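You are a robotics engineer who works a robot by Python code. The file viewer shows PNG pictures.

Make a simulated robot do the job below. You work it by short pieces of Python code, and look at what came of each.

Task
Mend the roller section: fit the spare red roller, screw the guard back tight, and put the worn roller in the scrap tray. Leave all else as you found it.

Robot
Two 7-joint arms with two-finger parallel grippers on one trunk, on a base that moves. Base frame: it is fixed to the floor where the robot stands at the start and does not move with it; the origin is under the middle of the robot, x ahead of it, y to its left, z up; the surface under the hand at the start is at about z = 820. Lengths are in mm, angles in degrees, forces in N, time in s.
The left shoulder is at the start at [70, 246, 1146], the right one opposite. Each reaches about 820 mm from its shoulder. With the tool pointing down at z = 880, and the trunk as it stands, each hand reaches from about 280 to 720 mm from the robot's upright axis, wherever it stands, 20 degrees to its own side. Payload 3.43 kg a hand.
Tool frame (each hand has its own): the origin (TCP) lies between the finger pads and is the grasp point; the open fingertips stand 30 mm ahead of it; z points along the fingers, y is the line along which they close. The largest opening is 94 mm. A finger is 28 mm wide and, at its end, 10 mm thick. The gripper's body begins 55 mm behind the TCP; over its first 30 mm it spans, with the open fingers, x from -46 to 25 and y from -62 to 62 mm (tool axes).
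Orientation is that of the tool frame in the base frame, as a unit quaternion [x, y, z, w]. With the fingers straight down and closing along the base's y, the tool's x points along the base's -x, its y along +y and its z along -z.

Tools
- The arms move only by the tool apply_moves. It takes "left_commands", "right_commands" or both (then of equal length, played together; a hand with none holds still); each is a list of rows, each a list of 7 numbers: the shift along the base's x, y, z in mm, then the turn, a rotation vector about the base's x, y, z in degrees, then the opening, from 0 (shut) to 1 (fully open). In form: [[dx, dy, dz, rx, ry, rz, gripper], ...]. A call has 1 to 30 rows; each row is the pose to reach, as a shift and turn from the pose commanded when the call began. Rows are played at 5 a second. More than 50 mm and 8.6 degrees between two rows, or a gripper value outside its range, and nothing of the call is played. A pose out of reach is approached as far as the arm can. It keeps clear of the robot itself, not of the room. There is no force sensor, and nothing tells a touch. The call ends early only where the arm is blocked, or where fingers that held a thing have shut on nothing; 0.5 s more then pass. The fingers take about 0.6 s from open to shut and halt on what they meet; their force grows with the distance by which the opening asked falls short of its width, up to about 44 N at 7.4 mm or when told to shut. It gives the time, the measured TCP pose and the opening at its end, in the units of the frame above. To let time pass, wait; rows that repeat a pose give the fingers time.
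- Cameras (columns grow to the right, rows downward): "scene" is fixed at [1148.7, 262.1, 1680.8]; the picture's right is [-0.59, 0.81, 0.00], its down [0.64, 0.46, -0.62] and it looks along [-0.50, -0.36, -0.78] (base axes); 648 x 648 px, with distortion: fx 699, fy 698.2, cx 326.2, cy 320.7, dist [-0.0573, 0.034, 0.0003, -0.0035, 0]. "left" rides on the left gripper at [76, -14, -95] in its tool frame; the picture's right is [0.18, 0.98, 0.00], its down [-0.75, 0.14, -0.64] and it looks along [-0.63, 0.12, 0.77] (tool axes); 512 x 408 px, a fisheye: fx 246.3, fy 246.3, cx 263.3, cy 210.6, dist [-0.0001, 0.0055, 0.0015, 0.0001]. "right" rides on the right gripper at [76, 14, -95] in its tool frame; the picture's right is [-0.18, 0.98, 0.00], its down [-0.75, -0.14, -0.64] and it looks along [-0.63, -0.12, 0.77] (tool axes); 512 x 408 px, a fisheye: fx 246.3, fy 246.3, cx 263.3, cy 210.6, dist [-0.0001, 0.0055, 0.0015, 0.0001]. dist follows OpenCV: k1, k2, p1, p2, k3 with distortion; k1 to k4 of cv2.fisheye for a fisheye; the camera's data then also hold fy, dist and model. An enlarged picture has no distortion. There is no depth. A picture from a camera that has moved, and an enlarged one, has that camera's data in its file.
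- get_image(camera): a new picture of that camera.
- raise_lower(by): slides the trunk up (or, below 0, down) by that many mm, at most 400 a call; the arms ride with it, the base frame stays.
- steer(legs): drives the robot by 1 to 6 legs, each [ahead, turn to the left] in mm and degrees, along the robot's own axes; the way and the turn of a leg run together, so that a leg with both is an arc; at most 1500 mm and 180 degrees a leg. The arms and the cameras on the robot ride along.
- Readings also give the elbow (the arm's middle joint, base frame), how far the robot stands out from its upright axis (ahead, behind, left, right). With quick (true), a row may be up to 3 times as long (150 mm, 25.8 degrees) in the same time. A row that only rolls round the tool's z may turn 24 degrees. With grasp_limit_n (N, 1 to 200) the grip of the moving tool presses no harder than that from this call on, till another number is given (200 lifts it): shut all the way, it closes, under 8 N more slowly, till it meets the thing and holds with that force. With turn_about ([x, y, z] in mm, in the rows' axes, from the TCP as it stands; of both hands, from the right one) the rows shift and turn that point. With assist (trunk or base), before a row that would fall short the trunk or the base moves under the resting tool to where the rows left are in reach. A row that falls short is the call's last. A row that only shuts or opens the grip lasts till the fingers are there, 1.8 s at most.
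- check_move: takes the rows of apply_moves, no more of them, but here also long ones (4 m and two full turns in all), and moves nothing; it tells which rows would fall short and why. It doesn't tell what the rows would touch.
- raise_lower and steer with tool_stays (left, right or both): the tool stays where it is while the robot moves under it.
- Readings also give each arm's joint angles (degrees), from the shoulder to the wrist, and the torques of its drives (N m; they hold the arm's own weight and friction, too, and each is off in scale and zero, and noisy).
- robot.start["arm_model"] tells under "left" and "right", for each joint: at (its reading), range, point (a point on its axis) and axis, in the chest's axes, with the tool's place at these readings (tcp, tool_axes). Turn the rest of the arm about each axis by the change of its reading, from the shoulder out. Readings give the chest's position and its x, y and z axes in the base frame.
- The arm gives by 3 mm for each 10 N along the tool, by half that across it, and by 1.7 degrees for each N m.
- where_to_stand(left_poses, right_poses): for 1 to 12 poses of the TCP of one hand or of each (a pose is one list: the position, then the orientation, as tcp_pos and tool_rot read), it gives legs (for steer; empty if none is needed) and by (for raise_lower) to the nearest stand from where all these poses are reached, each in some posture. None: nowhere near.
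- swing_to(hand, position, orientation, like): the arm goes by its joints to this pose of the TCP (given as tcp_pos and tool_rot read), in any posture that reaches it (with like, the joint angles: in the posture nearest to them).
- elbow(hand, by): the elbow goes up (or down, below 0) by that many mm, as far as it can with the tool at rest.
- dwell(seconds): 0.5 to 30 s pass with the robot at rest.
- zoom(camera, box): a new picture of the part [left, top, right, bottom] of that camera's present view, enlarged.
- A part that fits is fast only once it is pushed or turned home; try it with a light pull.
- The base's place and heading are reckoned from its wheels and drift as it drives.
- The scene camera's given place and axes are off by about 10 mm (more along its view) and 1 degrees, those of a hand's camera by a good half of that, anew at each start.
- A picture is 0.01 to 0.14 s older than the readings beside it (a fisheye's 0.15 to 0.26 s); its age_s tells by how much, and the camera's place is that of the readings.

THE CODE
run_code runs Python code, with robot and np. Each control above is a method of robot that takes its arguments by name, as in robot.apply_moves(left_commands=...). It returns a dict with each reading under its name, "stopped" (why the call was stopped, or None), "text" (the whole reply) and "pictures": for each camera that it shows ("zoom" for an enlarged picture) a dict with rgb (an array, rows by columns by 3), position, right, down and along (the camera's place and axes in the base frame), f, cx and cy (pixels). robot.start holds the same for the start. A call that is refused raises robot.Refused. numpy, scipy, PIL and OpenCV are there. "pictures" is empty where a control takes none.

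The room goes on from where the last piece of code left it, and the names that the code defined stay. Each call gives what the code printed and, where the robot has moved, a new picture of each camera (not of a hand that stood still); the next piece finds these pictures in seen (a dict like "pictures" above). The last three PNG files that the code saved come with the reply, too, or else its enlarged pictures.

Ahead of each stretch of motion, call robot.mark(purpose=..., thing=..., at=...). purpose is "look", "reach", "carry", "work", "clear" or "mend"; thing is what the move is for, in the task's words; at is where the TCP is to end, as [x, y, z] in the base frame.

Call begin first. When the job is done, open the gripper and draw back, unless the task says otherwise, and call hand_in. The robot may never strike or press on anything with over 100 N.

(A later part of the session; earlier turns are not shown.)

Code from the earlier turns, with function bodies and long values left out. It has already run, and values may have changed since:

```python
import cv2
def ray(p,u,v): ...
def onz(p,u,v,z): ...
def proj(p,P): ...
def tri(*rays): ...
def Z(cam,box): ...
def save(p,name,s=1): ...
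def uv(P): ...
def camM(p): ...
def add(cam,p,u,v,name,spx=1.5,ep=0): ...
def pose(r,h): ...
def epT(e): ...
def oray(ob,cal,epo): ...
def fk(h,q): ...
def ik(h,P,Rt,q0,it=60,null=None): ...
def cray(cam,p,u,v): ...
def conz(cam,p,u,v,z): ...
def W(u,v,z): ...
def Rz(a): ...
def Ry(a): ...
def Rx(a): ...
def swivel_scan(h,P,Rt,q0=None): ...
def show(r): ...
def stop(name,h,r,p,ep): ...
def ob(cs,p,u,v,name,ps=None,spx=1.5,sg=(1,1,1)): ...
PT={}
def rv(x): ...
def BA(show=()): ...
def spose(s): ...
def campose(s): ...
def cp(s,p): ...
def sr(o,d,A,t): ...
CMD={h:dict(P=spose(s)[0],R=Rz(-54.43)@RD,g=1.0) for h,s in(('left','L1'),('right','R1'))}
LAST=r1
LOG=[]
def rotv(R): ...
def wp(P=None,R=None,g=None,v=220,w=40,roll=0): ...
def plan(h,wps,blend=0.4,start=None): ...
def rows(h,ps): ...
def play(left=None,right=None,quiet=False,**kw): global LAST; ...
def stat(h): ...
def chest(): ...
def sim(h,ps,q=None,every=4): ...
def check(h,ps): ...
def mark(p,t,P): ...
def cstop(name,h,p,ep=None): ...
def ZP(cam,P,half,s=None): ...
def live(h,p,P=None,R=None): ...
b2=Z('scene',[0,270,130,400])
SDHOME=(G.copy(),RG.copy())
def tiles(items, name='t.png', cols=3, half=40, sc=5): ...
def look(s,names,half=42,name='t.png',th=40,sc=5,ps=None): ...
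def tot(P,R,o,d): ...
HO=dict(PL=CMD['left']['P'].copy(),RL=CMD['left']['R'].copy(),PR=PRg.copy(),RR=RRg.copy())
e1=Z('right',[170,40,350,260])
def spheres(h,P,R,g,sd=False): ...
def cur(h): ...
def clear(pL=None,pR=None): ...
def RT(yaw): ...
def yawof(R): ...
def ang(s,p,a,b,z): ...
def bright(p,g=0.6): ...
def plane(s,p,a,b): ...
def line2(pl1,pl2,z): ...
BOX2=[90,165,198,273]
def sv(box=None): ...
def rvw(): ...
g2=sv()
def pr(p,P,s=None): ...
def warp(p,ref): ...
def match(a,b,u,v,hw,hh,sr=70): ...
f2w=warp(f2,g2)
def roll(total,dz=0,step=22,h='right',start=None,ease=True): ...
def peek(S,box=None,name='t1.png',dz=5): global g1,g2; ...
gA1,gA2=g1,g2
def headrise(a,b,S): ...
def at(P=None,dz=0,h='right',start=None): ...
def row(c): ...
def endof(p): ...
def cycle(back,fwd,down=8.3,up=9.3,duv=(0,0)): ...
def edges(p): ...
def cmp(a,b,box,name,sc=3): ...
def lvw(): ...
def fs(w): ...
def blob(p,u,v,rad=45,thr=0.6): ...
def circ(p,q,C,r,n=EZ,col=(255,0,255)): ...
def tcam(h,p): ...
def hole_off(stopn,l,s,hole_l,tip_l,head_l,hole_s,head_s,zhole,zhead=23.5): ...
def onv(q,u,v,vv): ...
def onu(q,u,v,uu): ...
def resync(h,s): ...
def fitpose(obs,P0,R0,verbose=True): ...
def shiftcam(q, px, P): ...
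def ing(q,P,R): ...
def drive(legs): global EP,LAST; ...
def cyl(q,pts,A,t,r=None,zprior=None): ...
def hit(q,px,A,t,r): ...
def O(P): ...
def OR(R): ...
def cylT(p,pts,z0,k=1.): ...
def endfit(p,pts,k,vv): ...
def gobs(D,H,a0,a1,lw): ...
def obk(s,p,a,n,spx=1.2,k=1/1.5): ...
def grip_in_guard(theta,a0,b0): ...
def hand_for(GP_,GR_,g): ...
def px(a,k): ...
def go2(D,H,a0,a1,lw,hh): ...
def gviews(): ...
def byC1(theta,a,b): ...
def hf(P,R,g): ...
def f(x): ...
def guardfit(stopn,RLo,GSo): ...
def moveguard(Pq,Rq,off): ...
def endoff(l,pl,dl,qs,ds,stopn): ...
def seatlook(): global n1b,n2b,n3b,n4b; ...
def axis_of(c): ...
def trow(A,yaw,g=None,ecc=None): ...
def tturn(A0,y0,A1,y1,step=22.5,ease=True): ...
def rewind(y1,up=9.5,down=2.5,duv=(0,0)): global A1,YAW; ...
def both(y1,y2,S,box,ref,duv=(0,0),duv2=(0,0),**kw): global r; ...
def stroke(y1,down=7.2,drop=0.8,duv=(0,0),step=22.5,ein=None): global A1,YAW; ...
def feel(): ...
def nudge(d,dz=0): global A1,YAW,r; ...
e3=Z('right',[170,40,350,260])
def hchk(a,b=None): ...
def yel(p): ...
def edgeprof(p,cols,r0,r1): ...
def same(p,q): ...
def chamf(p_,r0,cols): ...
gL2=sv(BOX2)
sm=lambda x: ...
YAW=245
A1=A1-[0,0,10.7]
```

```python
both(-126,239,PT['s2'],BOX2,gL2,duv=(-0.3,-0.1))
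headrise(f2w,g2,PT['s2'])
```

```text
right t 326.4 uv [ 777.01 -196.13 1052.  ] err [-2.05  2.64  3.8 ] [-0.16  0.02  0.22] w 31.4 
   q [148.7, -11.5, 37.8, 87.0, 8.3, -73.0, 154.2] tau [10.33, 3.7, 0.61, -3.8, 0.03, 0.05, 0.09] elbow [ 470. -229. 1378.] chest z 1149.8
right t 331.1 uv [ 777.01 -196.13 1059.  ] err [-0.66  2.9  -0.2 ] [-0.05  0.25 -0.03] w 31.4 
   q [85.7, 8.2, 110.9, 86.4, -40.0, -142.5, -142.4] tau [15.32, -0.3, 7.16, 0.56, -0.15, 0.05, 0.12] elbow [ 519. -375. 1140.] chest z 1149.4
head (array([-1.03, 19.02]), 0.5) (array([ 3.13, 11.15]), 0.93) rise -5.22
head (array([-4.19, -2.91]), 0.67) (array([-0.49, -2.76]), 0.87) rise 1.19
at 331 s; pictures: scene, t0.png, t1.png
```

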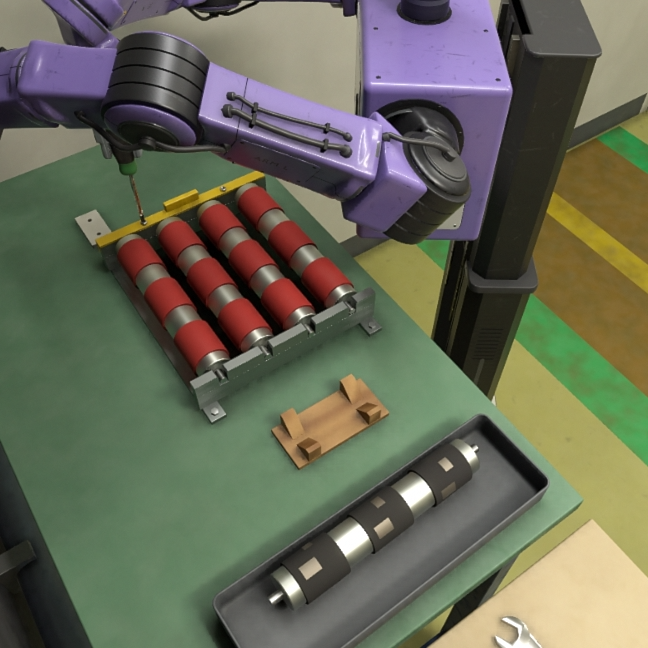

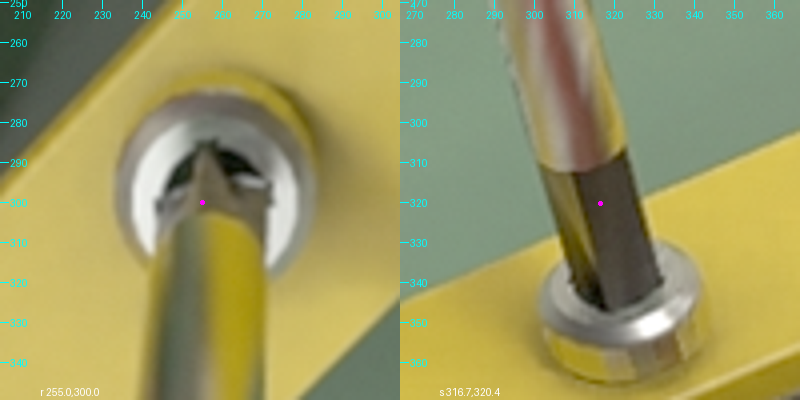

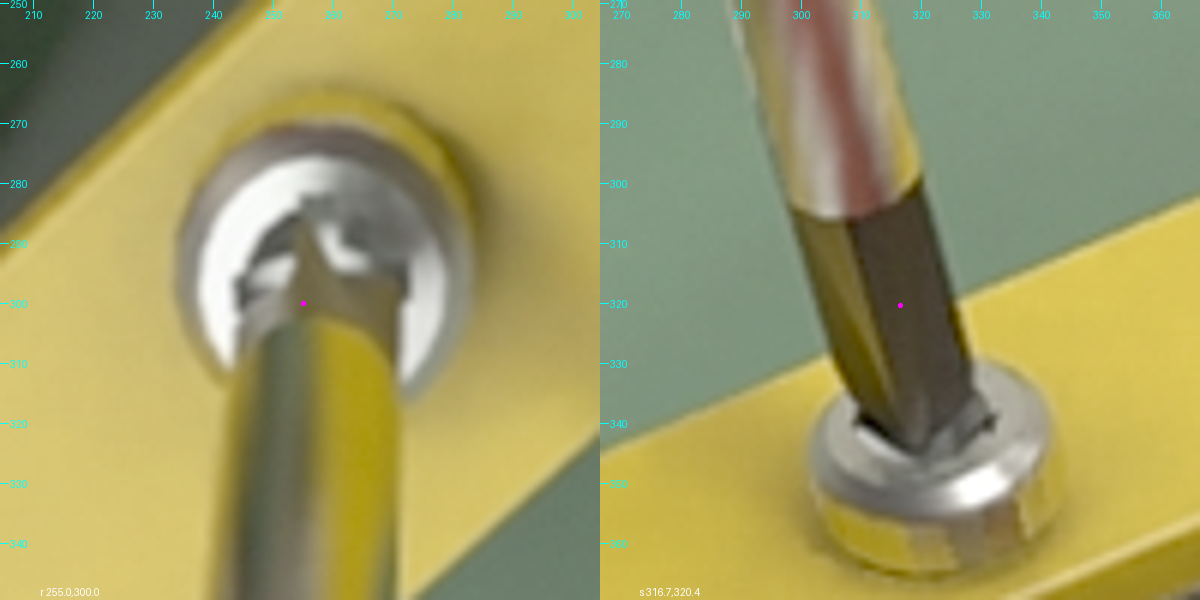

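```python
p=stroke(-120,down=7.2,drop=2.0,duv=(0,-0.2))
mark('work','far guard screw',p[-1][0])
r=play(right=p,quick=True);t=feel()
peek(PT['s2'],BOX2,dz=8);headrise(f2w,g2,PT['s2'])
p=[trow(A1-[0,0,k*.3],YAW-8*k) for k in range(1,7)]
print(robot.check_move(right_commands=rows('right',p))['text']);sim('right',p,every=1)
```

```text
right t 335.6 uv [ 777.01 -196.33 1049.8 ] err [-2.9   2.23  5.1 ] [-0.07  0.09  0.05] w 31.4 
   q [148.1, -10.9, 38.3, 86.8, 7.2, -73.3, 149.1] tau [9.93, 3.72, 0.23, -4.19, -0.11, 0.04, 0.13] elbow [ 471. -236. 1374.] chest z 1149.6
yaw -120 tau7 0.13 lag [-0.   0.1  0.1] dz 5.1 w 31.4
head (array([-4.55, -0.88]), 0.62) (array([ 0.15, -0.09]), 0.87) rise 0.38
right hand would fall short: row 4, 5, 6 (row 4: the arm would meet the robot's body; short by 0.0 mm and 3.0 degrees; another posture of the arm reaches the last pose; with assist the robot looks for a place from which the rows are in reach)
0 [148. -12.  36.  87.   9. -72. 155.] 0.0 elbow [ 471. -227. 1375.] wrist [ 777. -196. 1240.]
1 [149. -14.  35.  87.  12. -72. 161.] 0.0 elbow [ 471. -219. 1376.] wrist [ 777. -196. 1239.]
2 [150. -15.  34.  87.  14. -71. 167.] 0.0 elbow [ 471. -212. 1377.] wrist [ 777. -196. 1239.]
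3 [152. -18.  31.  87.  19. -71. 172.] 0.0 elbow [ 471. -198. 1377.] wrist [ 777. -196. 1239.]
4 [156. -23.  26.  88.  29. -71. 172.] 7.4 elbow [ 470. -169. 1377.] wrist [ 773. -200. 1238.]
5 [158. -23.  24.  92.  34. -67. 172.] 34.3 elbow [ 462. -165. 1383.] wrist [ 760. -214. 1236.]
at 336 s; pictures: scene, right, t1.png
```

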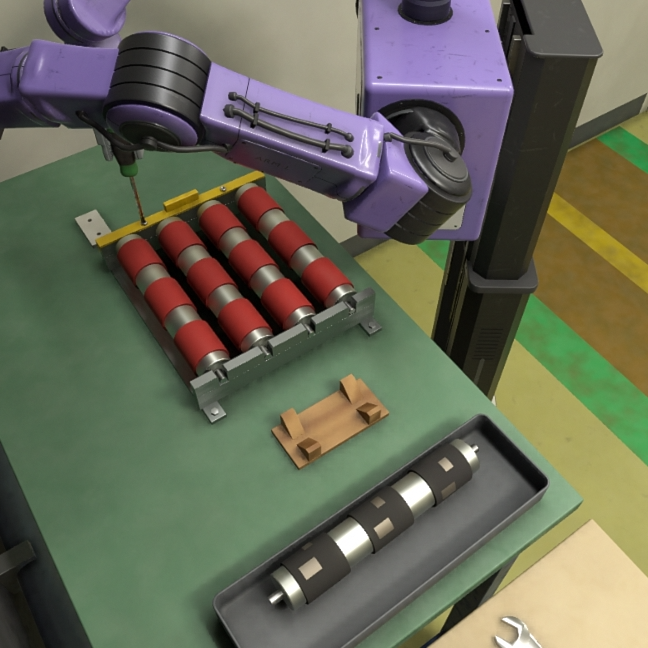

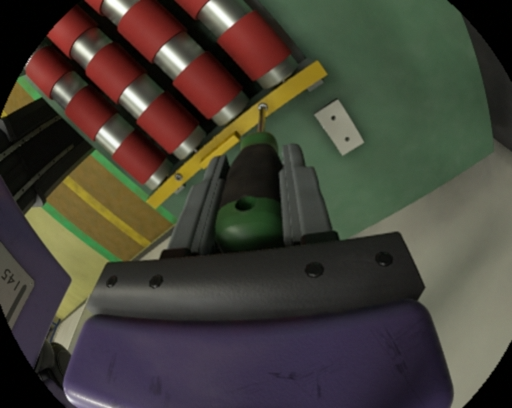

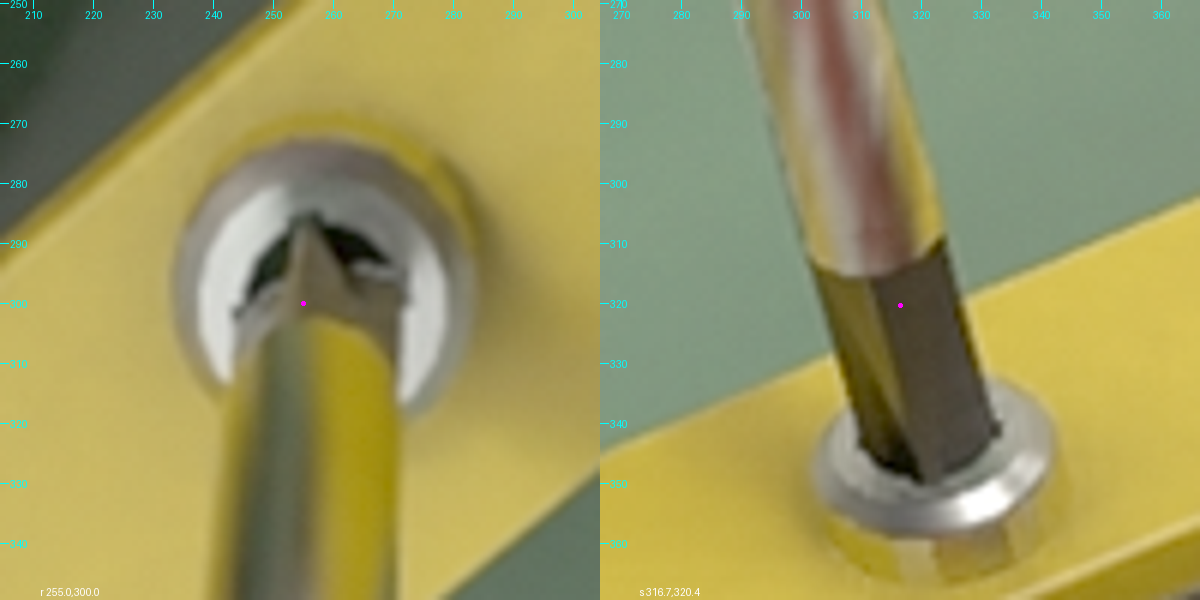

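```python
p=rewind(65,up=11,down=2.0,duv=(0.8,0.6))
mark('work','far guard screw',p[-1][0])
r=play(right=p,quick=True)
peek(PT['s2'],BOX2,dz=8)
```

```text
right t 338.7 uv [ 777.81 -195.73 1058.8 ] err [-0.32  1.63  0.8 ] [ 0.24 -0.09 -0.27] w 31.4 
   q [115.9, 10.4, 76.8, 86.5, -32.5, -101.1, 2.5] tau [15.46, 2.11, 6.75, -2.89, -0.05, 0.04, 0.1] elbow [ 489. -369. 1274.] chest z 1150.3
at 339 s; pictures: scene, right, t1.png
```

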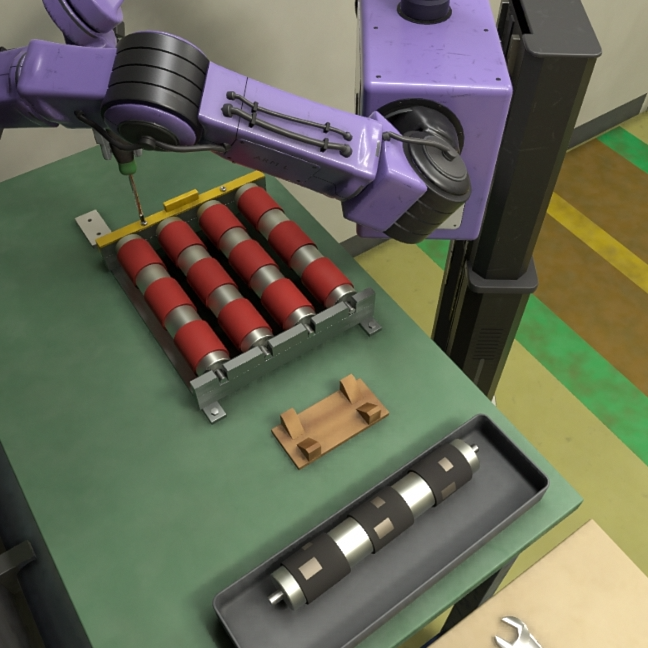

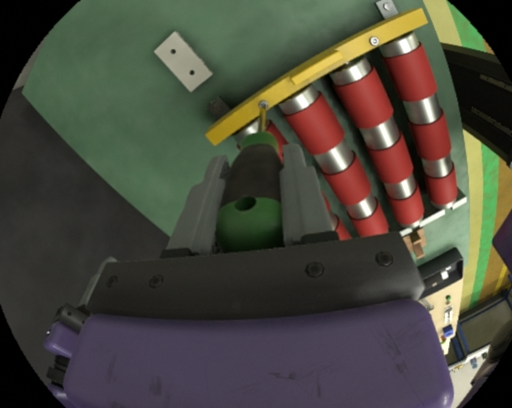

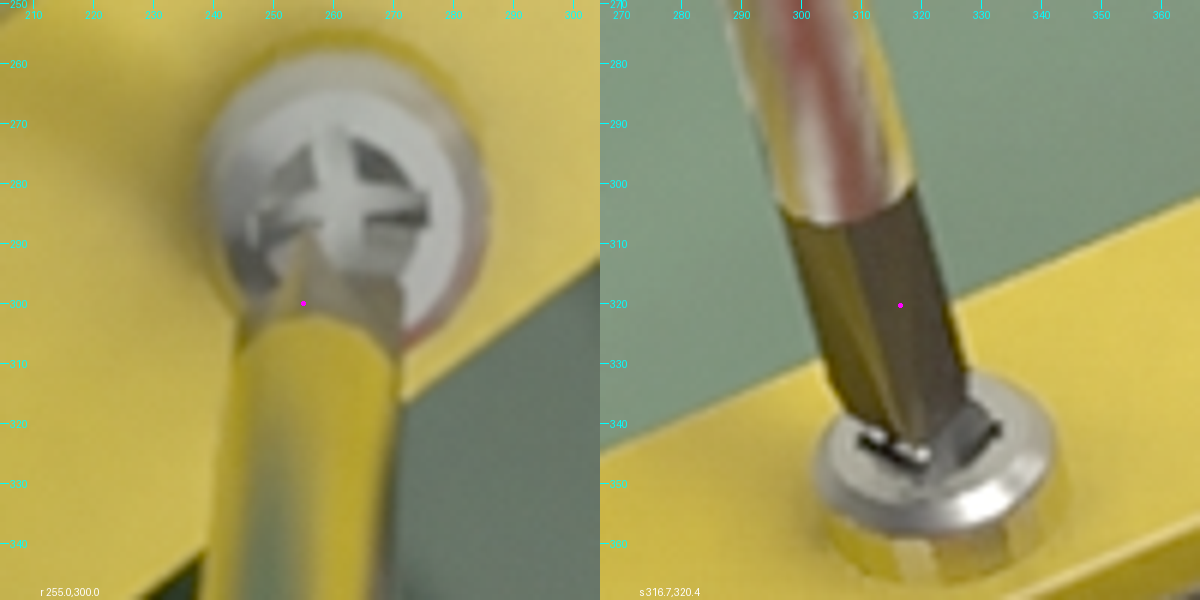

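```python
b=A1+W(-1.5,-1.35,0);b[2]=1048.8
p=[trow(b+[0,0,9.3],YAW),trow(b+[0,0,5.5],YAW),trow(b,YAW)];A1=b
mark('work','far guard screw',p[-1][0])
r=play(right=p,quiet=True);feel()
ga=sv(BOX2);print(match(gA2,ga,312,314,14,6,15))
P,R=pose(LAST,'right')
if P[2]<1056.2:
    t=nudge(-35,dz=-0.6)
peek(PT['s2'],BOX2,dz=8);e4=hchk(e3)
```

```text
yaw 65 tau7 0.11 lag [-0.  -0.5 -0.4] dz 6.2 w 31.4
(array([0.17, 1.2 ]), 0.92)
yaw 30 tau7 0.5 lag [-0.1 -0.5  0.5] dz 6.8 w 31.4
hole (array([ 0.98, -1.89]), 0.74) front (array([-0.96,  0.33]), 0.5) tip (array([-6.45, 15.  ]), 0.59)
at 341 s; pictures: scene, right, t1.png
```

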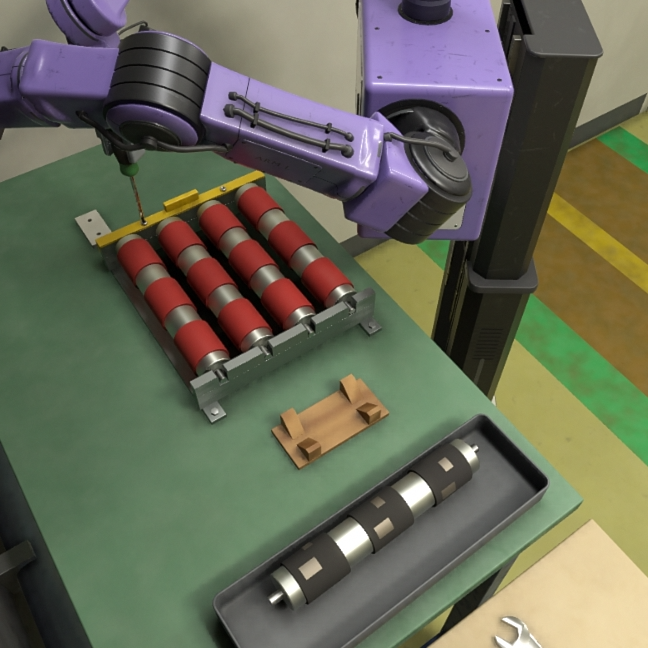

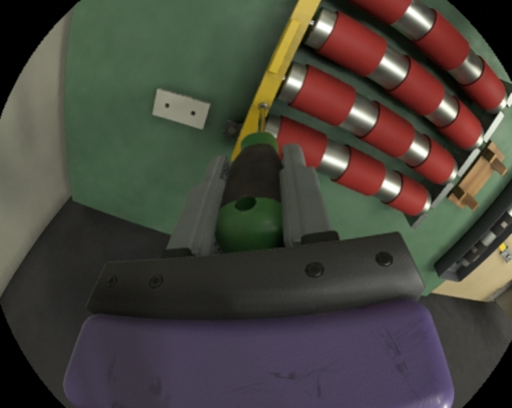

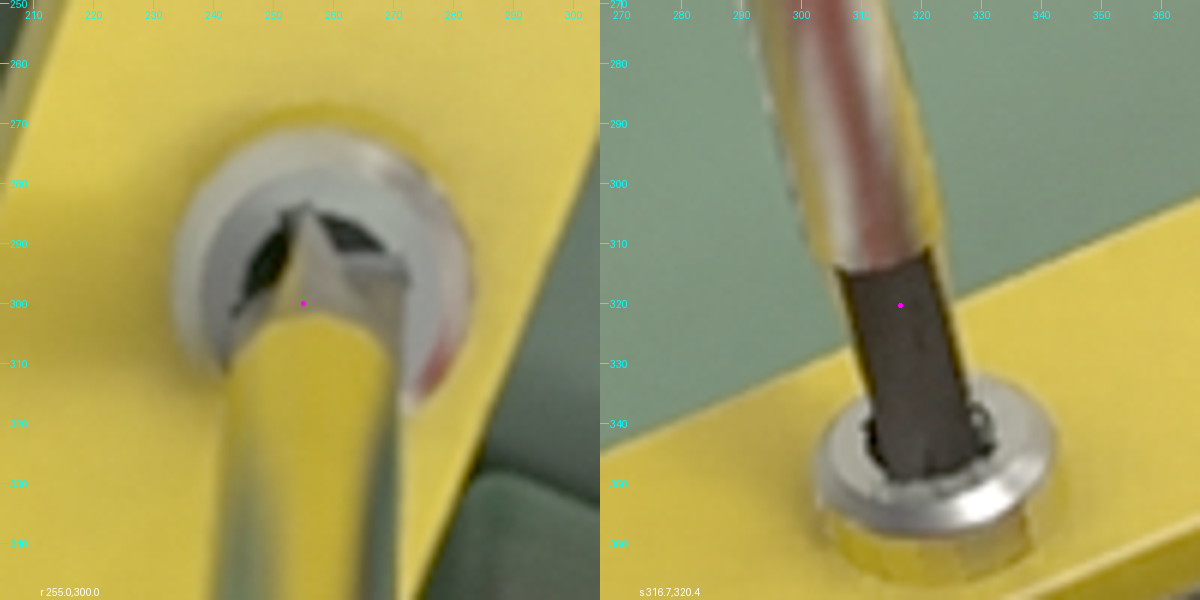

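```python
t=nudge(-21,dz=-0.3);stat('right')
peek(PT['s2'],BOX2,dz=8);e5=hchk(e4)
print({k:(uv(v).round(1) if v.shape==(3,) else np.array([uv(c) for c in v.T]).round(3)) for k,v in HO.items()})
print(uv(SDHOME[0]),np.array([uv(c) for c in SDHOME[1].T]).round(3))
for t,c,d in LOG:
    if t<26:
        print(t)
        for h in('left','right'): print('   ',h,uv(c[h]['P']).round(1),np.array([uv(x) for x in c[h]['R'].T]).round(2).tolist(),c[h]['g'],d[h+'_gripper_width'],d[h+'_joint angles'],uv(np.array(d[h+'_elbow'])).round())
```

```text
yaw 9 tau7 0.85 lag [-0.3 -0.3  1.3] dz 7.1 w 31.4
right t 341.7 uv [ 776.31 -197.08 1047.9 ] err [-2.51  2.03  7.1 ] [-0.14 -0.39  1.34] w 31.4 
   q [125.8, 7.4, 65.3, 87.5, -26.3, -89.9, 47.9] tau [9.59, 0.6, 1.85, -2.05, 0.5, 0.46, 0.85] elbow [ 485. -346. 1308.] chest z 1148.3
hole (array([0.04, 0.2 ]), 0.93) front (array([18.28, -2.9 ]), 0.5) tip (array([-0.14, -0.12]), 0.9)
{'PL': array([ 796.7, -207.2, 1050. ]), 'RL': array([[-0.46, -0.45,  0.77],
       [-0.7 ,  0.71, -0.  ],
       [-0.55, -0.54, -0.64]]), 'PR': array([ 765.8, -238.4, 1075.7]), 'RR': array([[-0.57, -0.56, -0.6 ],
       [-0.7 ,  0.71,  0.01],
       [ 0.42,  0.42, -0.8 ]])}
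[1032.85 -131.69  852.  ] [[-0.09  1.    0.  ]
 [ 1.    0.09  0.  ]
 [ 0.    0.   -1.  ]]
7.3
    left [1031.8 -130.8  905. ] [[-0.09, 1.0, 0.0], [1.0, 0.09, 0.0], [0.0, 0.0, -1.0]] 0.6200000000000045 59.1 [112.4, 21.6, 35.6, 64.8, -26.3, -73.9, -6.9] [ 852.  120. 1227.]
    right [ 514.4 -428.1 1072.4] [[-0.81, 0.58, 0.0], [0.58, 0.81, 0.0], [0.0, 0.0, -1.0]] 1.0 94.2 [169.7, 69.2, 26.3, 126.8, -29.9, -108.4, 78.0] [ 178. -445. 1251.]
9.6
    left [1032.9 -131.7  852. ] [[-0.09, 1.0, 0.0], [1.0, 0.09, 0.0], [0.0, 0.0, -1.0]] 0.0 26.6 [105.6, 20.5, 36.0, 61.4, -29.4, -69.1, -8.7] [ 855.  108. 1197.]
    right [ 514.4 -428.1 1072.4] [[-0.81, 0.58, 0.0], [0.58, 0.81, 0.0], [0.0, 0.0, -1.0]] 1.0 94.2 [169.6, 69.2, 26.3, 126.9, -30.0, -108.4, 78.0] [ 183. -445. 1254.]
15.1
    left [ 796.7 -207.2 1050. ] [[-0.46, -0.45, 0.77], [-0.7, 0.71, -0.0], [-0.55, -0.54, -0.64]] 0.0 26.6 [139.8, 24.0, 29.4, 101.7, 33.7, -57.6, 93.5] [ 798.  170. 1335.]
    right [ 727.8 -274.7 1145.1] [[-0.57, -0.56, -0.6], [-0.7, 0.71, 0.0], [0.43, 0.42, -0.8]] 0.6599999999999966 63.0 [124.8, 47.2, 75.8, 109.5, -31.8, -69.7, -3.9] [ 332. -464. 1265.]
17.8
    left [ 796.7 -207.2 1050. ] [[-0.46, -0.45, 0.77], [-0.7, 0.71, -0.0], [-0.55, -0.54, -0.64]] 0.0 26.6 [139.8, 23.9, 29.4, 101.7, 33.8, -57.5, 93.6] [ 798.  170. 1335.]
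    right [ 765.8 -238.4 1075.7] [[-0.57, -0.56, -0.6], [-0.7, 0.71, 0.01], [0.42, 0.42, -0.8]] 0.0 32.8 [117.7, 38.5, 72.9, 108.0, -41.8, -57.8, -4.5] [ 386. -459. 1250.]
24.0
    left [1015. -170. 1030.] [[-1.0, 0.0, 0.0], [0.0, 1.0, 0.0], [0.0, 0.0, -1.0]] 0.29999999999999716 27.8 [127.3, 6.0, 19.0, 59.0, 5.0, -84.9, 74.1] [ 796.   73. 1298.]
    right [ 774.6 -195.  1072.4] [[0.34, 0.94, 0.0], [0.94, -0.34, 0.0], [0.0, 0.0, -1.0]] 0.0 32.8 [149.6, -8.3, 41.3, 87.4, 6.1, -76.5, 142.7] [ 464. -247. 1379.]
25.5
    left [1015. -170. 1030.] [[-1.0, 0.0, 0.0], [0.0, 1.0, 0.0], [0.0, 0.0, -1.0]] 0.29999999999999716 27.8 [127.3, 6.0, 19.0, 59.0, 5.0, -84.9, 74.0] [ 796.   72. 1297.]
    right [ 773.8 -195.2 1052.9] [[0.29, 0.96, 0.0], [0.96, -0.29, 0.0], [0.0, 0.0, -1.0]] 0.0 32.8 [148.4, -8.7, 41.1, 88.9, 3.8, -73.1, 139.4] [ 471. -247. 1377.]
at 342 s; pictures: scene, right, t1.png
```

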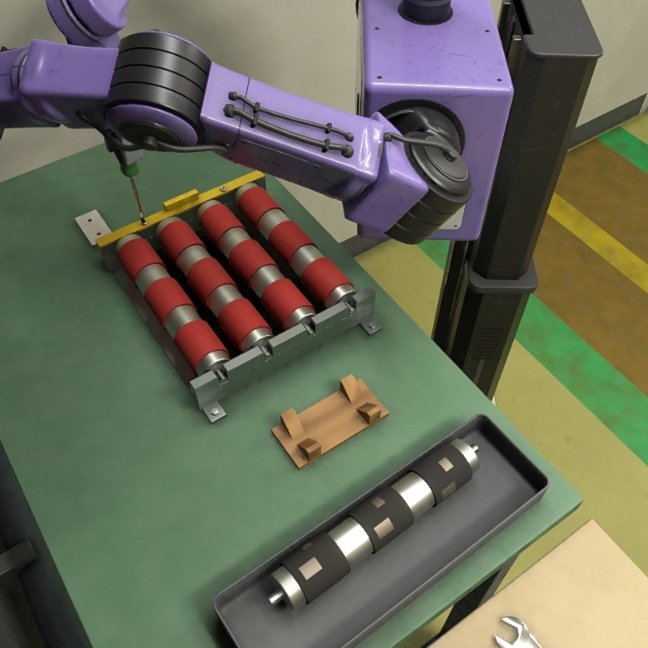

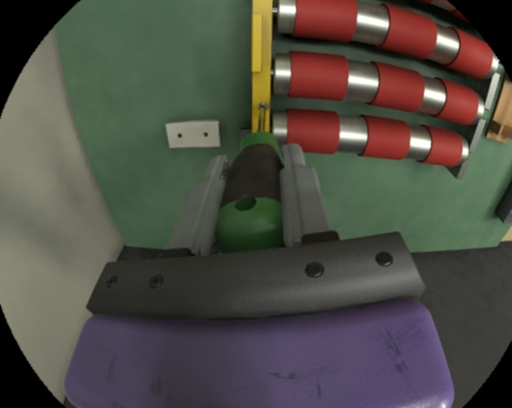

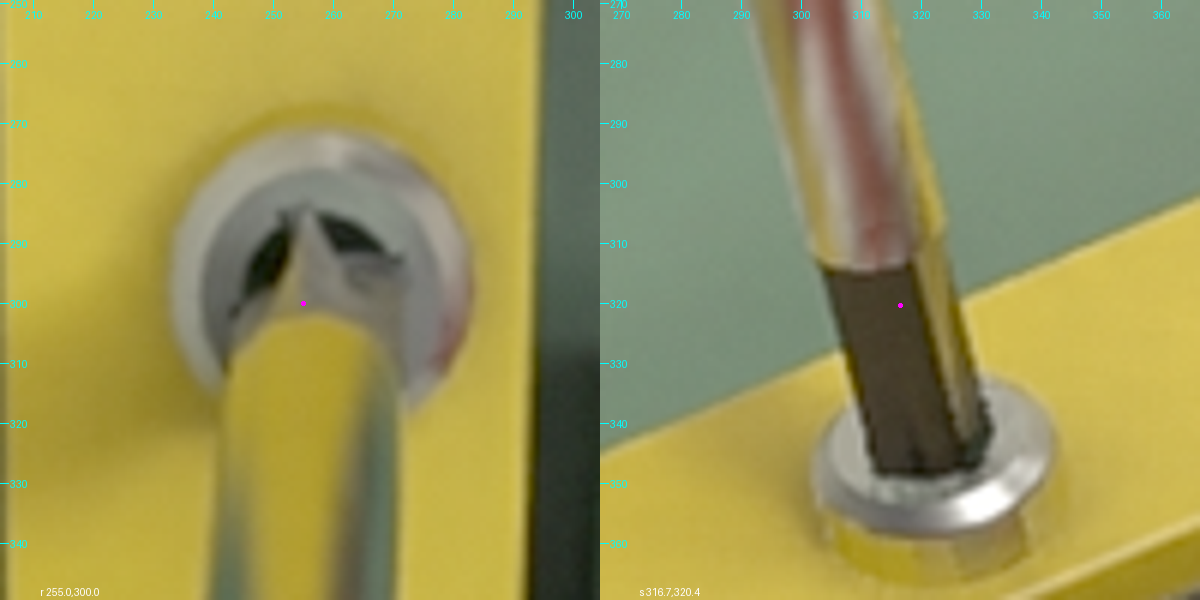

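```python
PR_,RR_,PL_,RL_=O(HO['PR']),OR(HO['RR']),O(HO['PL']),OR(HO['RL'])
p0=[trow(A1+[0,0,3],YAW+3),trow(A1+[0,0,10],YAW+3),trow(A1+[0,0,20],YAW+3)]
pR=p0+plan('right',[wp(A1+[0,0,32],v=80),wp(PR_,RR_,w=34)],start=endof(p0))
pre=PL_-60*RL_[:,2]
pL=[cur('left')]*2+plan('left',[wp(PL_-115*RL_[:,2]+W(25,0,-25),rv(rotv(RL_@CMD['left']['R'].T)*.85)@CMD['left']['R'],0.5,v=130,w=28),wp(pre,RL_,0.58,v=90)])
print(len(pR),len(pL));clear(pL,pR)
sim('right',pR);sim('left',pL)
print([tuple(int(a) for a in uv(x[0]+169*x[1][:,2])) for x in pR])
```

```text
13 18
hand gap [74, 74, 72, 69, 68, 73, 80, 89, 98, 110, 104, 96, 89, 78, 63, 50, 40, 35]
0 [125.   7.  65.  87. -26. -91.  46.] 0.0 elbow [ 483. -348. 1305.] wrist [ 776. -197. 1241.]
4 [127.   9.  67.  87. -25. -92.  45.] 0.0 elbow [ 473. -353. 1313.] wrist [ 770. -203. 1267.]
8 [119.  27.  75. 101. -42. -74.  23.] 0.0 elbow [ 422. -424. 1274.] wrist [ 716. -264. 1254.]
12 [109.  40.  82. 107. -47. -64.  -0.] 0.0 elbow [ 383. -463. 1222.] wrist [ 686. -319. 1228.]
0 [123.   8.  25.  54.  -0. -89.  77.] 0.0 elbow [ 802.   76. 1284.] wrist [1019. -172. 1220.]
4 [126.  11.  27.  58.   7. -91.  84.] 0.0 elbow [ 804.   95. 1296.] wrist [1018. -155. 1231.]
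8 [133.  20.  28.  71.  18. -90.  95.] 0.0 elbow [ 807.  143. 1318.] wrist [1010. -114. 1242.]
12 [140.  29.  29.  86.  25. -82. 103.] 0.0 elbow [ 805.  199. 1330.] wrist [ 986.  -68. 1238.]
16 [141.  31.  30.  97.  28. -68. 102.] 0.0 elbow [ 803.  209. 1332.] wrist [ 940.  -74. 1213.]
17 [141.  31.  31.  97.  28. -67. 102.] 0.0 elbow [ 803.  209. 1332.] wrist [ 936.  -75. 1211.]
[(776, -197, 881), (776, -197, 888), (776, -197, 898), (776, -197, 902), (780, -196, 908), (790, -194, 911), (801, -191, 913), (811, -187, 916), (819, -183, 920), (827, -178, 925), (833, -173, 932), (837, -169, 938), (838, -167, 940)]
at 342 s; pictures: none, as the robot has not moved
```

```python
mark('carry','screwdriver',PR_)
r=play(left=pL,right=pR)
a=robot.get_image(camera='left')['pictures']['left']
# where the handle axis should be, from the right hand's pose
P,R=pose(LAST,'right');q=live('left',a)
im=cv2.resize(bright(a,.8)['rgb'],None,fx=3,fy=3,interpolation=cv2.INTER_CUBIC)
for zz in(0,20,40,60,100,168):
    u_,v_=proj(q,P+R@[0.4,0.2,zz]);cv2.circle(im,(int(u_*3+1),int(v_*3+1)),3,(255,0,255),-1)
PLm,RLm=pose(LAST,'left')
for zz in(60,77,90):
    u_,v_=proj(q,PLm+RLm@[0,0,zz]);cv2.circle(im,(int(u_*3+1),int(v_*3+1)),3,(0,255,255),-1)
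save(im,'t1.png')
print([ (RLm.T@(P+R@[0.4,0.2,zz]-PLm)).round(1) for zz in (0,47,168)])
gF2=sv(BOX2);tiles([(bright(f2w),322,346,'orig'),(bright(gF2),322,346,'now')],'t0.png',cols=2,half=30,sc=7)
```

```text
left t 345.7 uv [ 831.06 -175.95 1088.57] err [-1.56  2.22 -1.27] [ 0.52  0.11 -0.08] w 53.8 
   q [141.5, 30.7, 30.2, 97.8, 28.6, -67.2, 102.2] tau [22.13, -3.68, 7.33, -8.6, 0.64, 0.11, -0.24] elbow [ 803.  211. 1335.] chest z 1149.0
right t 345.7 uv [ 766.92 -238.98 1075.73] err [-0.95  0.9   1.47] [0.12 0.24 0.13] w 31.4 
   q [109.7, 39.5, 80.9, 106.8, -46.5, -63.2, -0.4] tau [14.3, -0.64, 7.84, -2.13, 0.1, 0.74, 0.01] elbow [ 381. -462. 1228.] chest z 1149.0
[array([50.8, -2.1, 75.9]), array([ 3.9, -1.7, 78.9]), array([-116.9,   -0.7,   86.7])]
at 346 s; pictures: scene, right, left, t1.png, t0.png
```

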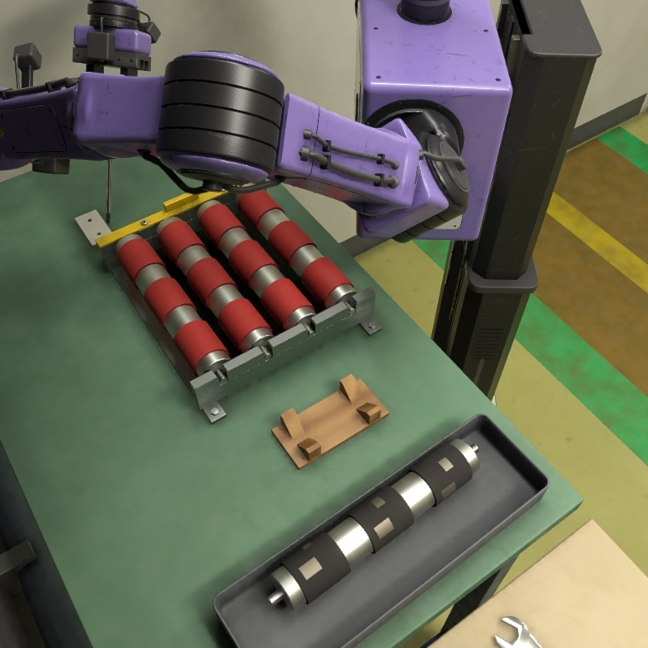

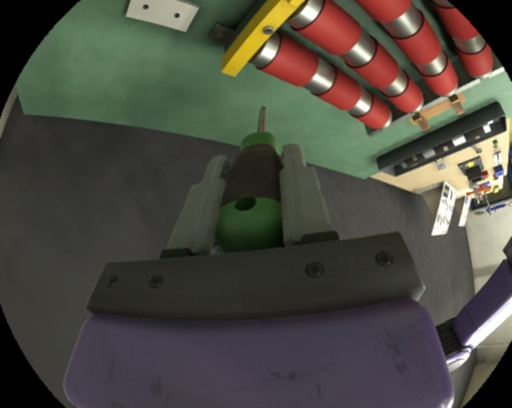

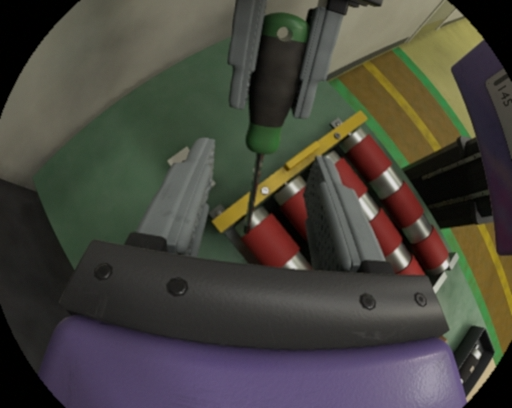

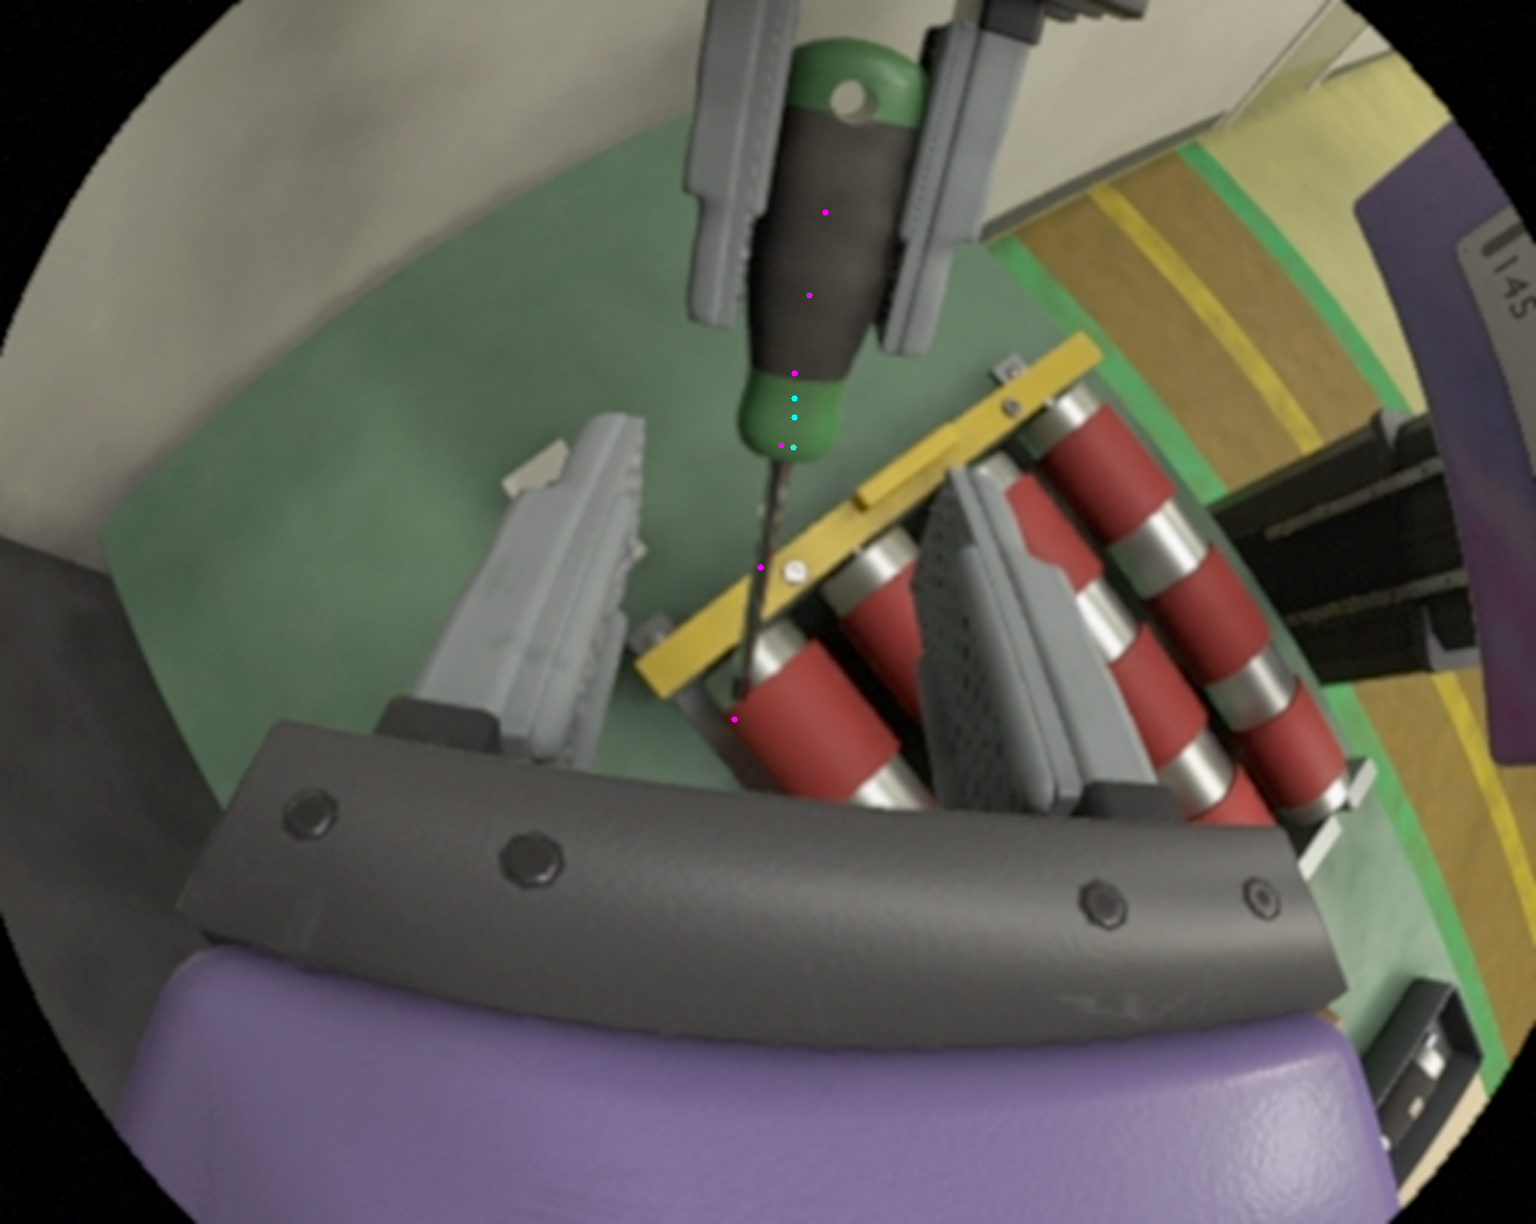

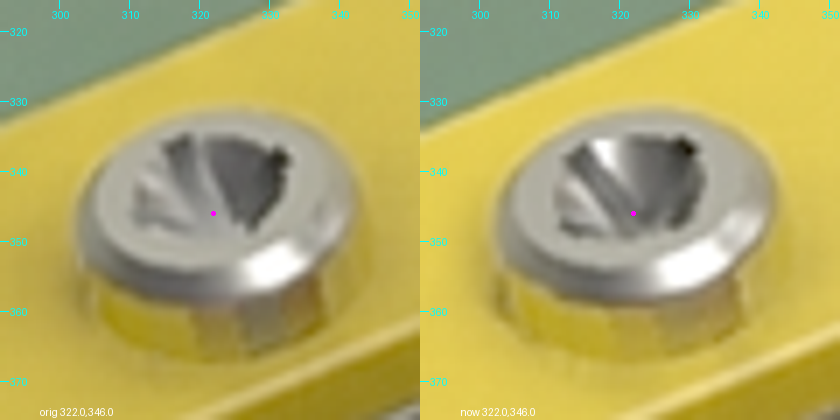

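```python
PLg=PL_+RL_@[1.0,-0.8,1.5]
pL=plan('left',[wp(PLg,g=0.5,v=75)]);pL+=[(PLg,RL_,0.0)]
mark('reach','screwdriver',PLg)
r=play(left=pL);stat('right')
e6=Z('right',[170,40,350,260]);l1=Z('left',[130,0,400,270])
save(np.hstack([bright(e1)['rgb'],bright(e6)['rgb'],bright(l1)['rgb']]),'t1.png')
```

```text
left t 348.1 uv [ 797.29 -209.73 1049.8 ] err [-1.3   1.33 -2.2 ] [ 0.6   0.28 -0.29] w 25.9 
   q [136.0, 25.6, 33.2, 99.4, 28.5, -57.5, 97.1] tau [21.94, -1.11, 6.74, -10.21, 0.69, 0.47, -0.13] elbow [ 807.  175. 1325.] chest z 1149.0
right t 348.1 uv [ 766.92 -238.98 1075.73] err [-0.54  0.61  1.37] [-0.03  0.07 -0.32] w 31.4 
   q [109.8, 39.5, 80.8, 106.8, -46.7, -63.1, -0.3] tau [14.7, -0.77, 8.12, -0.87, 0.47, 0.71, 0.11] elbow [ 381. -462. 1228.] chest z 1149.0
at 348 s; pictures: scene, left, t1.png
```

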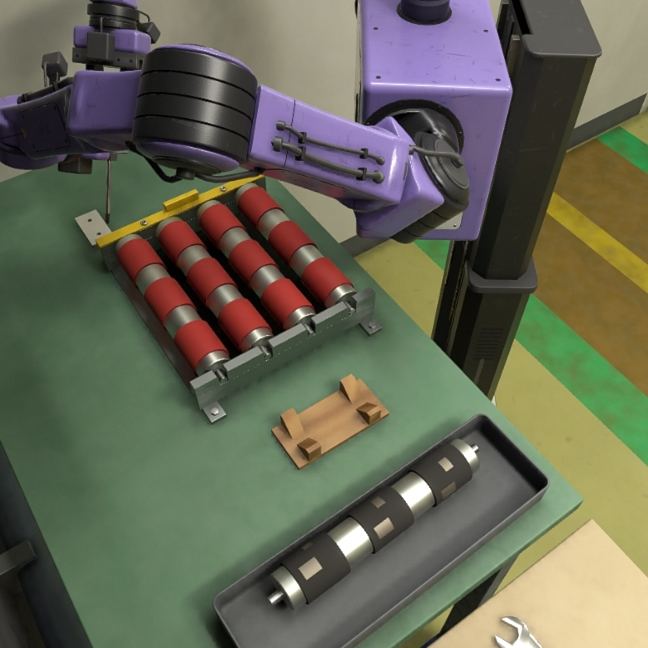

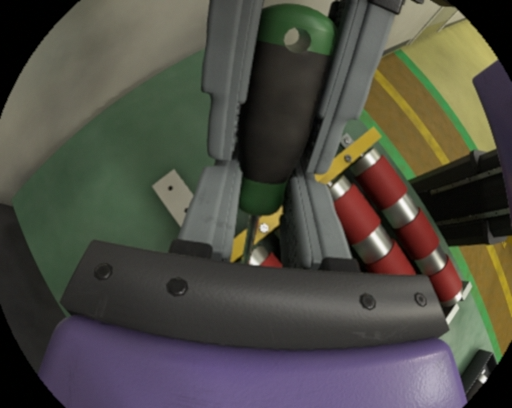

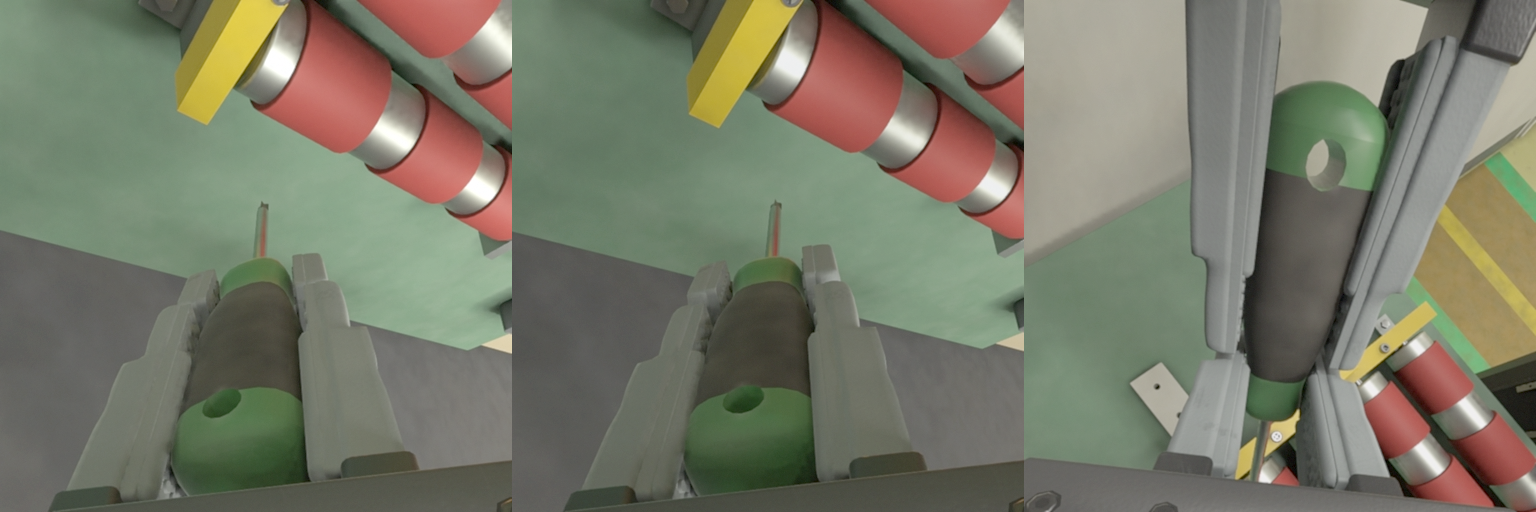

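```python
G_,RG_=O(SDHOME[0]),OR(SDHOME[1]);print(uv(G_))
p0=[(PR_,RR_,0.62)]
pR=p0+plan('right',[wp(PR_-90*RR_[:,2],v=140),wp(W(600,-370,1130),RT(38),0.62,v=170)],start=endof(p0))
pL=[cur('left')]*4+plan('left',[wp(G_+[0,0,95],RG_,v=170,w=38),wp(G_+[0,0,18],v=100)],blend=0.6)
print(len(pR),len(pL))
def clear2(pL,pR):
    out=[]
    for i in range(max(len(pL),len(pR))):
        P,R,g=pL[min(i,len(pL)-1)];a,ra=spheres('left',P,R,.28);h=np.array([(x,0,15) for x in(20,40,60,78)])@R.T+P
        b,rb=spheres('right',*pR[min(i,len(pR)-1)])
        out.append((int((np.linalg.norm(a[:,None]-b[None],axis=2)-ra[:,None]-rb[None]).min()),int((np.linalg.norm(h[:,None]-b[None],axis=2)-16-rb[None]).min())))
    print(out)
clear2(pL,pR);sim('right',pR);sim('left',pL)
print([tuple(int(a) for a in uv(x[0]+x[1]@[-118,0,25])) for x in pL])
save(np.hstack([b2['rgb'],Z('scene',[0,270,130,400])['rgb']]),'t1.png')
```

```text
[1034.64 -133.86  852.  ]
11 29
[(0, -4), (7, 3), (27, 5), (54, 5), (81, 19), (108, 45), (143, 82), (175, 127), (206, 175), (233, 217), (250, 241), (261, 260), (274, 281), (287, 304), (302, 327), (318, 350), (332, 372), (340, 396), (348, 420), (357, 438), (367, 456), (373, 472), (378, 487), (383, 500), (388, 509), (392, 517), (396, 523), (399, 528), (400, 529)]
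0 [110.  40.  81. 107. -47. -63.  -1.] 0.0 elbow [ 383. -462. 1226.] wrist [ 686. -319. 1228.]
4 [116.  47.  84. 108. -36. -75.  -0.] 0.0 elbow [ 340. -468. 1242.] wrist [ 651. -353. 1293.]
8 [ 131.   53.   73.  112.  -24. -108.   17.] 0.0 elbow [ 290. -462. 1270.] wrist [ 608. -367. 1322.]
10 [ 135.   55.   69.  114.  -22. -117.   21.] 0.0 elbow [ 279. -459. 1275.] wrist [ 600. -370. 1320.]
0 [136.  26.  33. 100.  28. -57.  97.] 0.0 elbow [ 809.  176. 1325.] wrist [ 902. -109. 1172.]
4 [136.  26.  33.  99.  28. -58.  96.] 0.0 elbow [ 810.  175. 1324.] wrist [ 905. -110. 1172.]
8 [128.  24.  36.  84.  23. -77.  85.] 0.0 elbow [ 825.  151. 1297.] wrist [ 957. -129. 1167.]
12 [120.  20.  38.  69.  16. -94.  68.] 0.0 elbow [ 832.  123. 1269.] wrist [ 997. -150. 1165.]
16 [116.  18.  40.  60.   4. -99.  44.] 0.0 elbow [ 835.  107. 1250.] wrist [1019. -160. 1161.]
20 [113.  20.  41.  59. -15. -92.  15.] 0.0 elbow [ 841.  112. 1240.] wrist [1029. -150. 1149.]
24 [110.  23.  42.  61. -29. -80.  -4.] 0.0 elbow [ 850.  123. 1221.] wrist [1035. -134. 1108.]
28 [104.  21.  42.  59. -32. -74.  -6.] 0.0 elbow [ 852.  114. 1195.] wrist [1035. -134. 1060.]
[(838, -170, 943), (838, -170, 943), (838, -170, 943), (838, -170, 943), (842, -170, 942), (854, -172, 940), (871, -175, 937), (893, -180, 934), (914, -186, 932), (933, -192, 930), (951, -199, 929), (966, -206, 929), (980, -213, 928), (993, -220, 928), (1004, -227, 928), (1014, -234, 928), (1021, -239, 928), (1028, -244, 928), (1033, -248, 928), (1037, -251, 927), (1040, -253, 926), (1042, -253, 925), (1044, -252, 920), (1044, -251, 909), (1044, -251, 893), (1044, -251, 873), (1044, -251, 858), (1044, -251, 848), (1044, -251, 845)]
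at 348 s; pictures: t1.png
```

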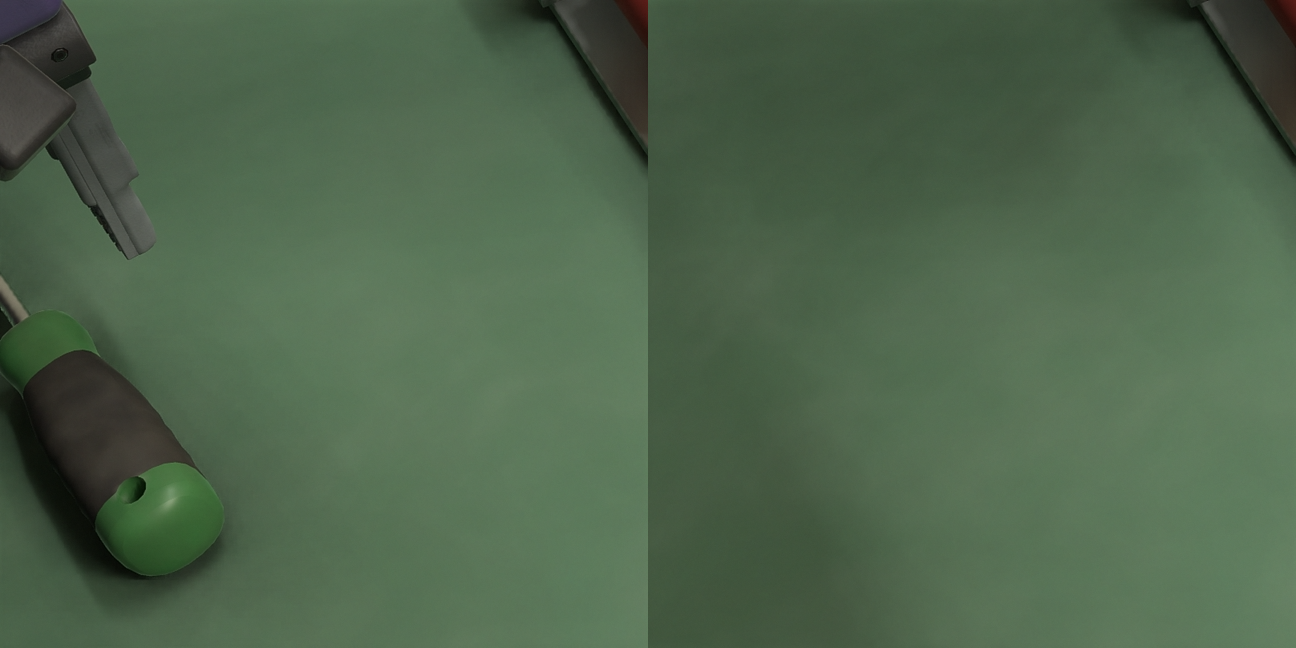

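```python
mark('clear','screwdriver',pR[-1][0])
r=play(right=pR[:1],quiet=True)
l2=Z('left',[130,0,400,270]);d=match(l1,l2,302,165,30,35,60);print(d,LAST['left_gripper_width'],LAST['right_gripper_width'])
if np.linalg.norm(d[0])<20 and LAST['left_gripper_width']>24 and not r['stopped']:
    mark('carry','screwdriver',G_)
    r=play(left=pL[1:],right=pR[1:])
l3=Z('left',[130,0,400,270]);print(match(l1,l3,302,165,30,35,60))
save(np.hstack([b2['rgb'],Z('scene',[0,270,130,400])['rgb']]),'t1.png')
save(np.hstack([bright(x)['rgb'] for x in(l1,l2,l3)]),'t2.png')
```

```text
(array([0.06, 0.04]), 1.0) 25.9 58.4
left t 354.7 uv [1034.64 -133.86  870.  ] err [-3.06  2.33 -2.2 ] [-0.19 -0.29  0.2 ] w 25.9 
   q [104.7, 21.2, 40.4, 59.5, -31.8, -73.1, -6.3] tau [28.77, -1.53, 5.73, -8.72, -0.02, -0.02, -0.18] elbow [ 851.  114. 1198.] chest z 1149.0
right t 354.7 uv [ 600. -370. 1130.] err [-1.97  1.95  1.2 ] [ 0.16 -0.05 -0.17] w 58.4 
   q [134.4, 54.6, 69.3, 113.7, -21.5, -117.1, 21.6] tau [11.16, -2.82, 5.93, -3.25, -0.04, -0.14, 0.06] elbow [ 279. -457. 1275.] chest z 1149.0
(array([-33.99,  59.29]), 0.48)
at 355 s; pictures: scene, right, left, t1.png, t2.png
```

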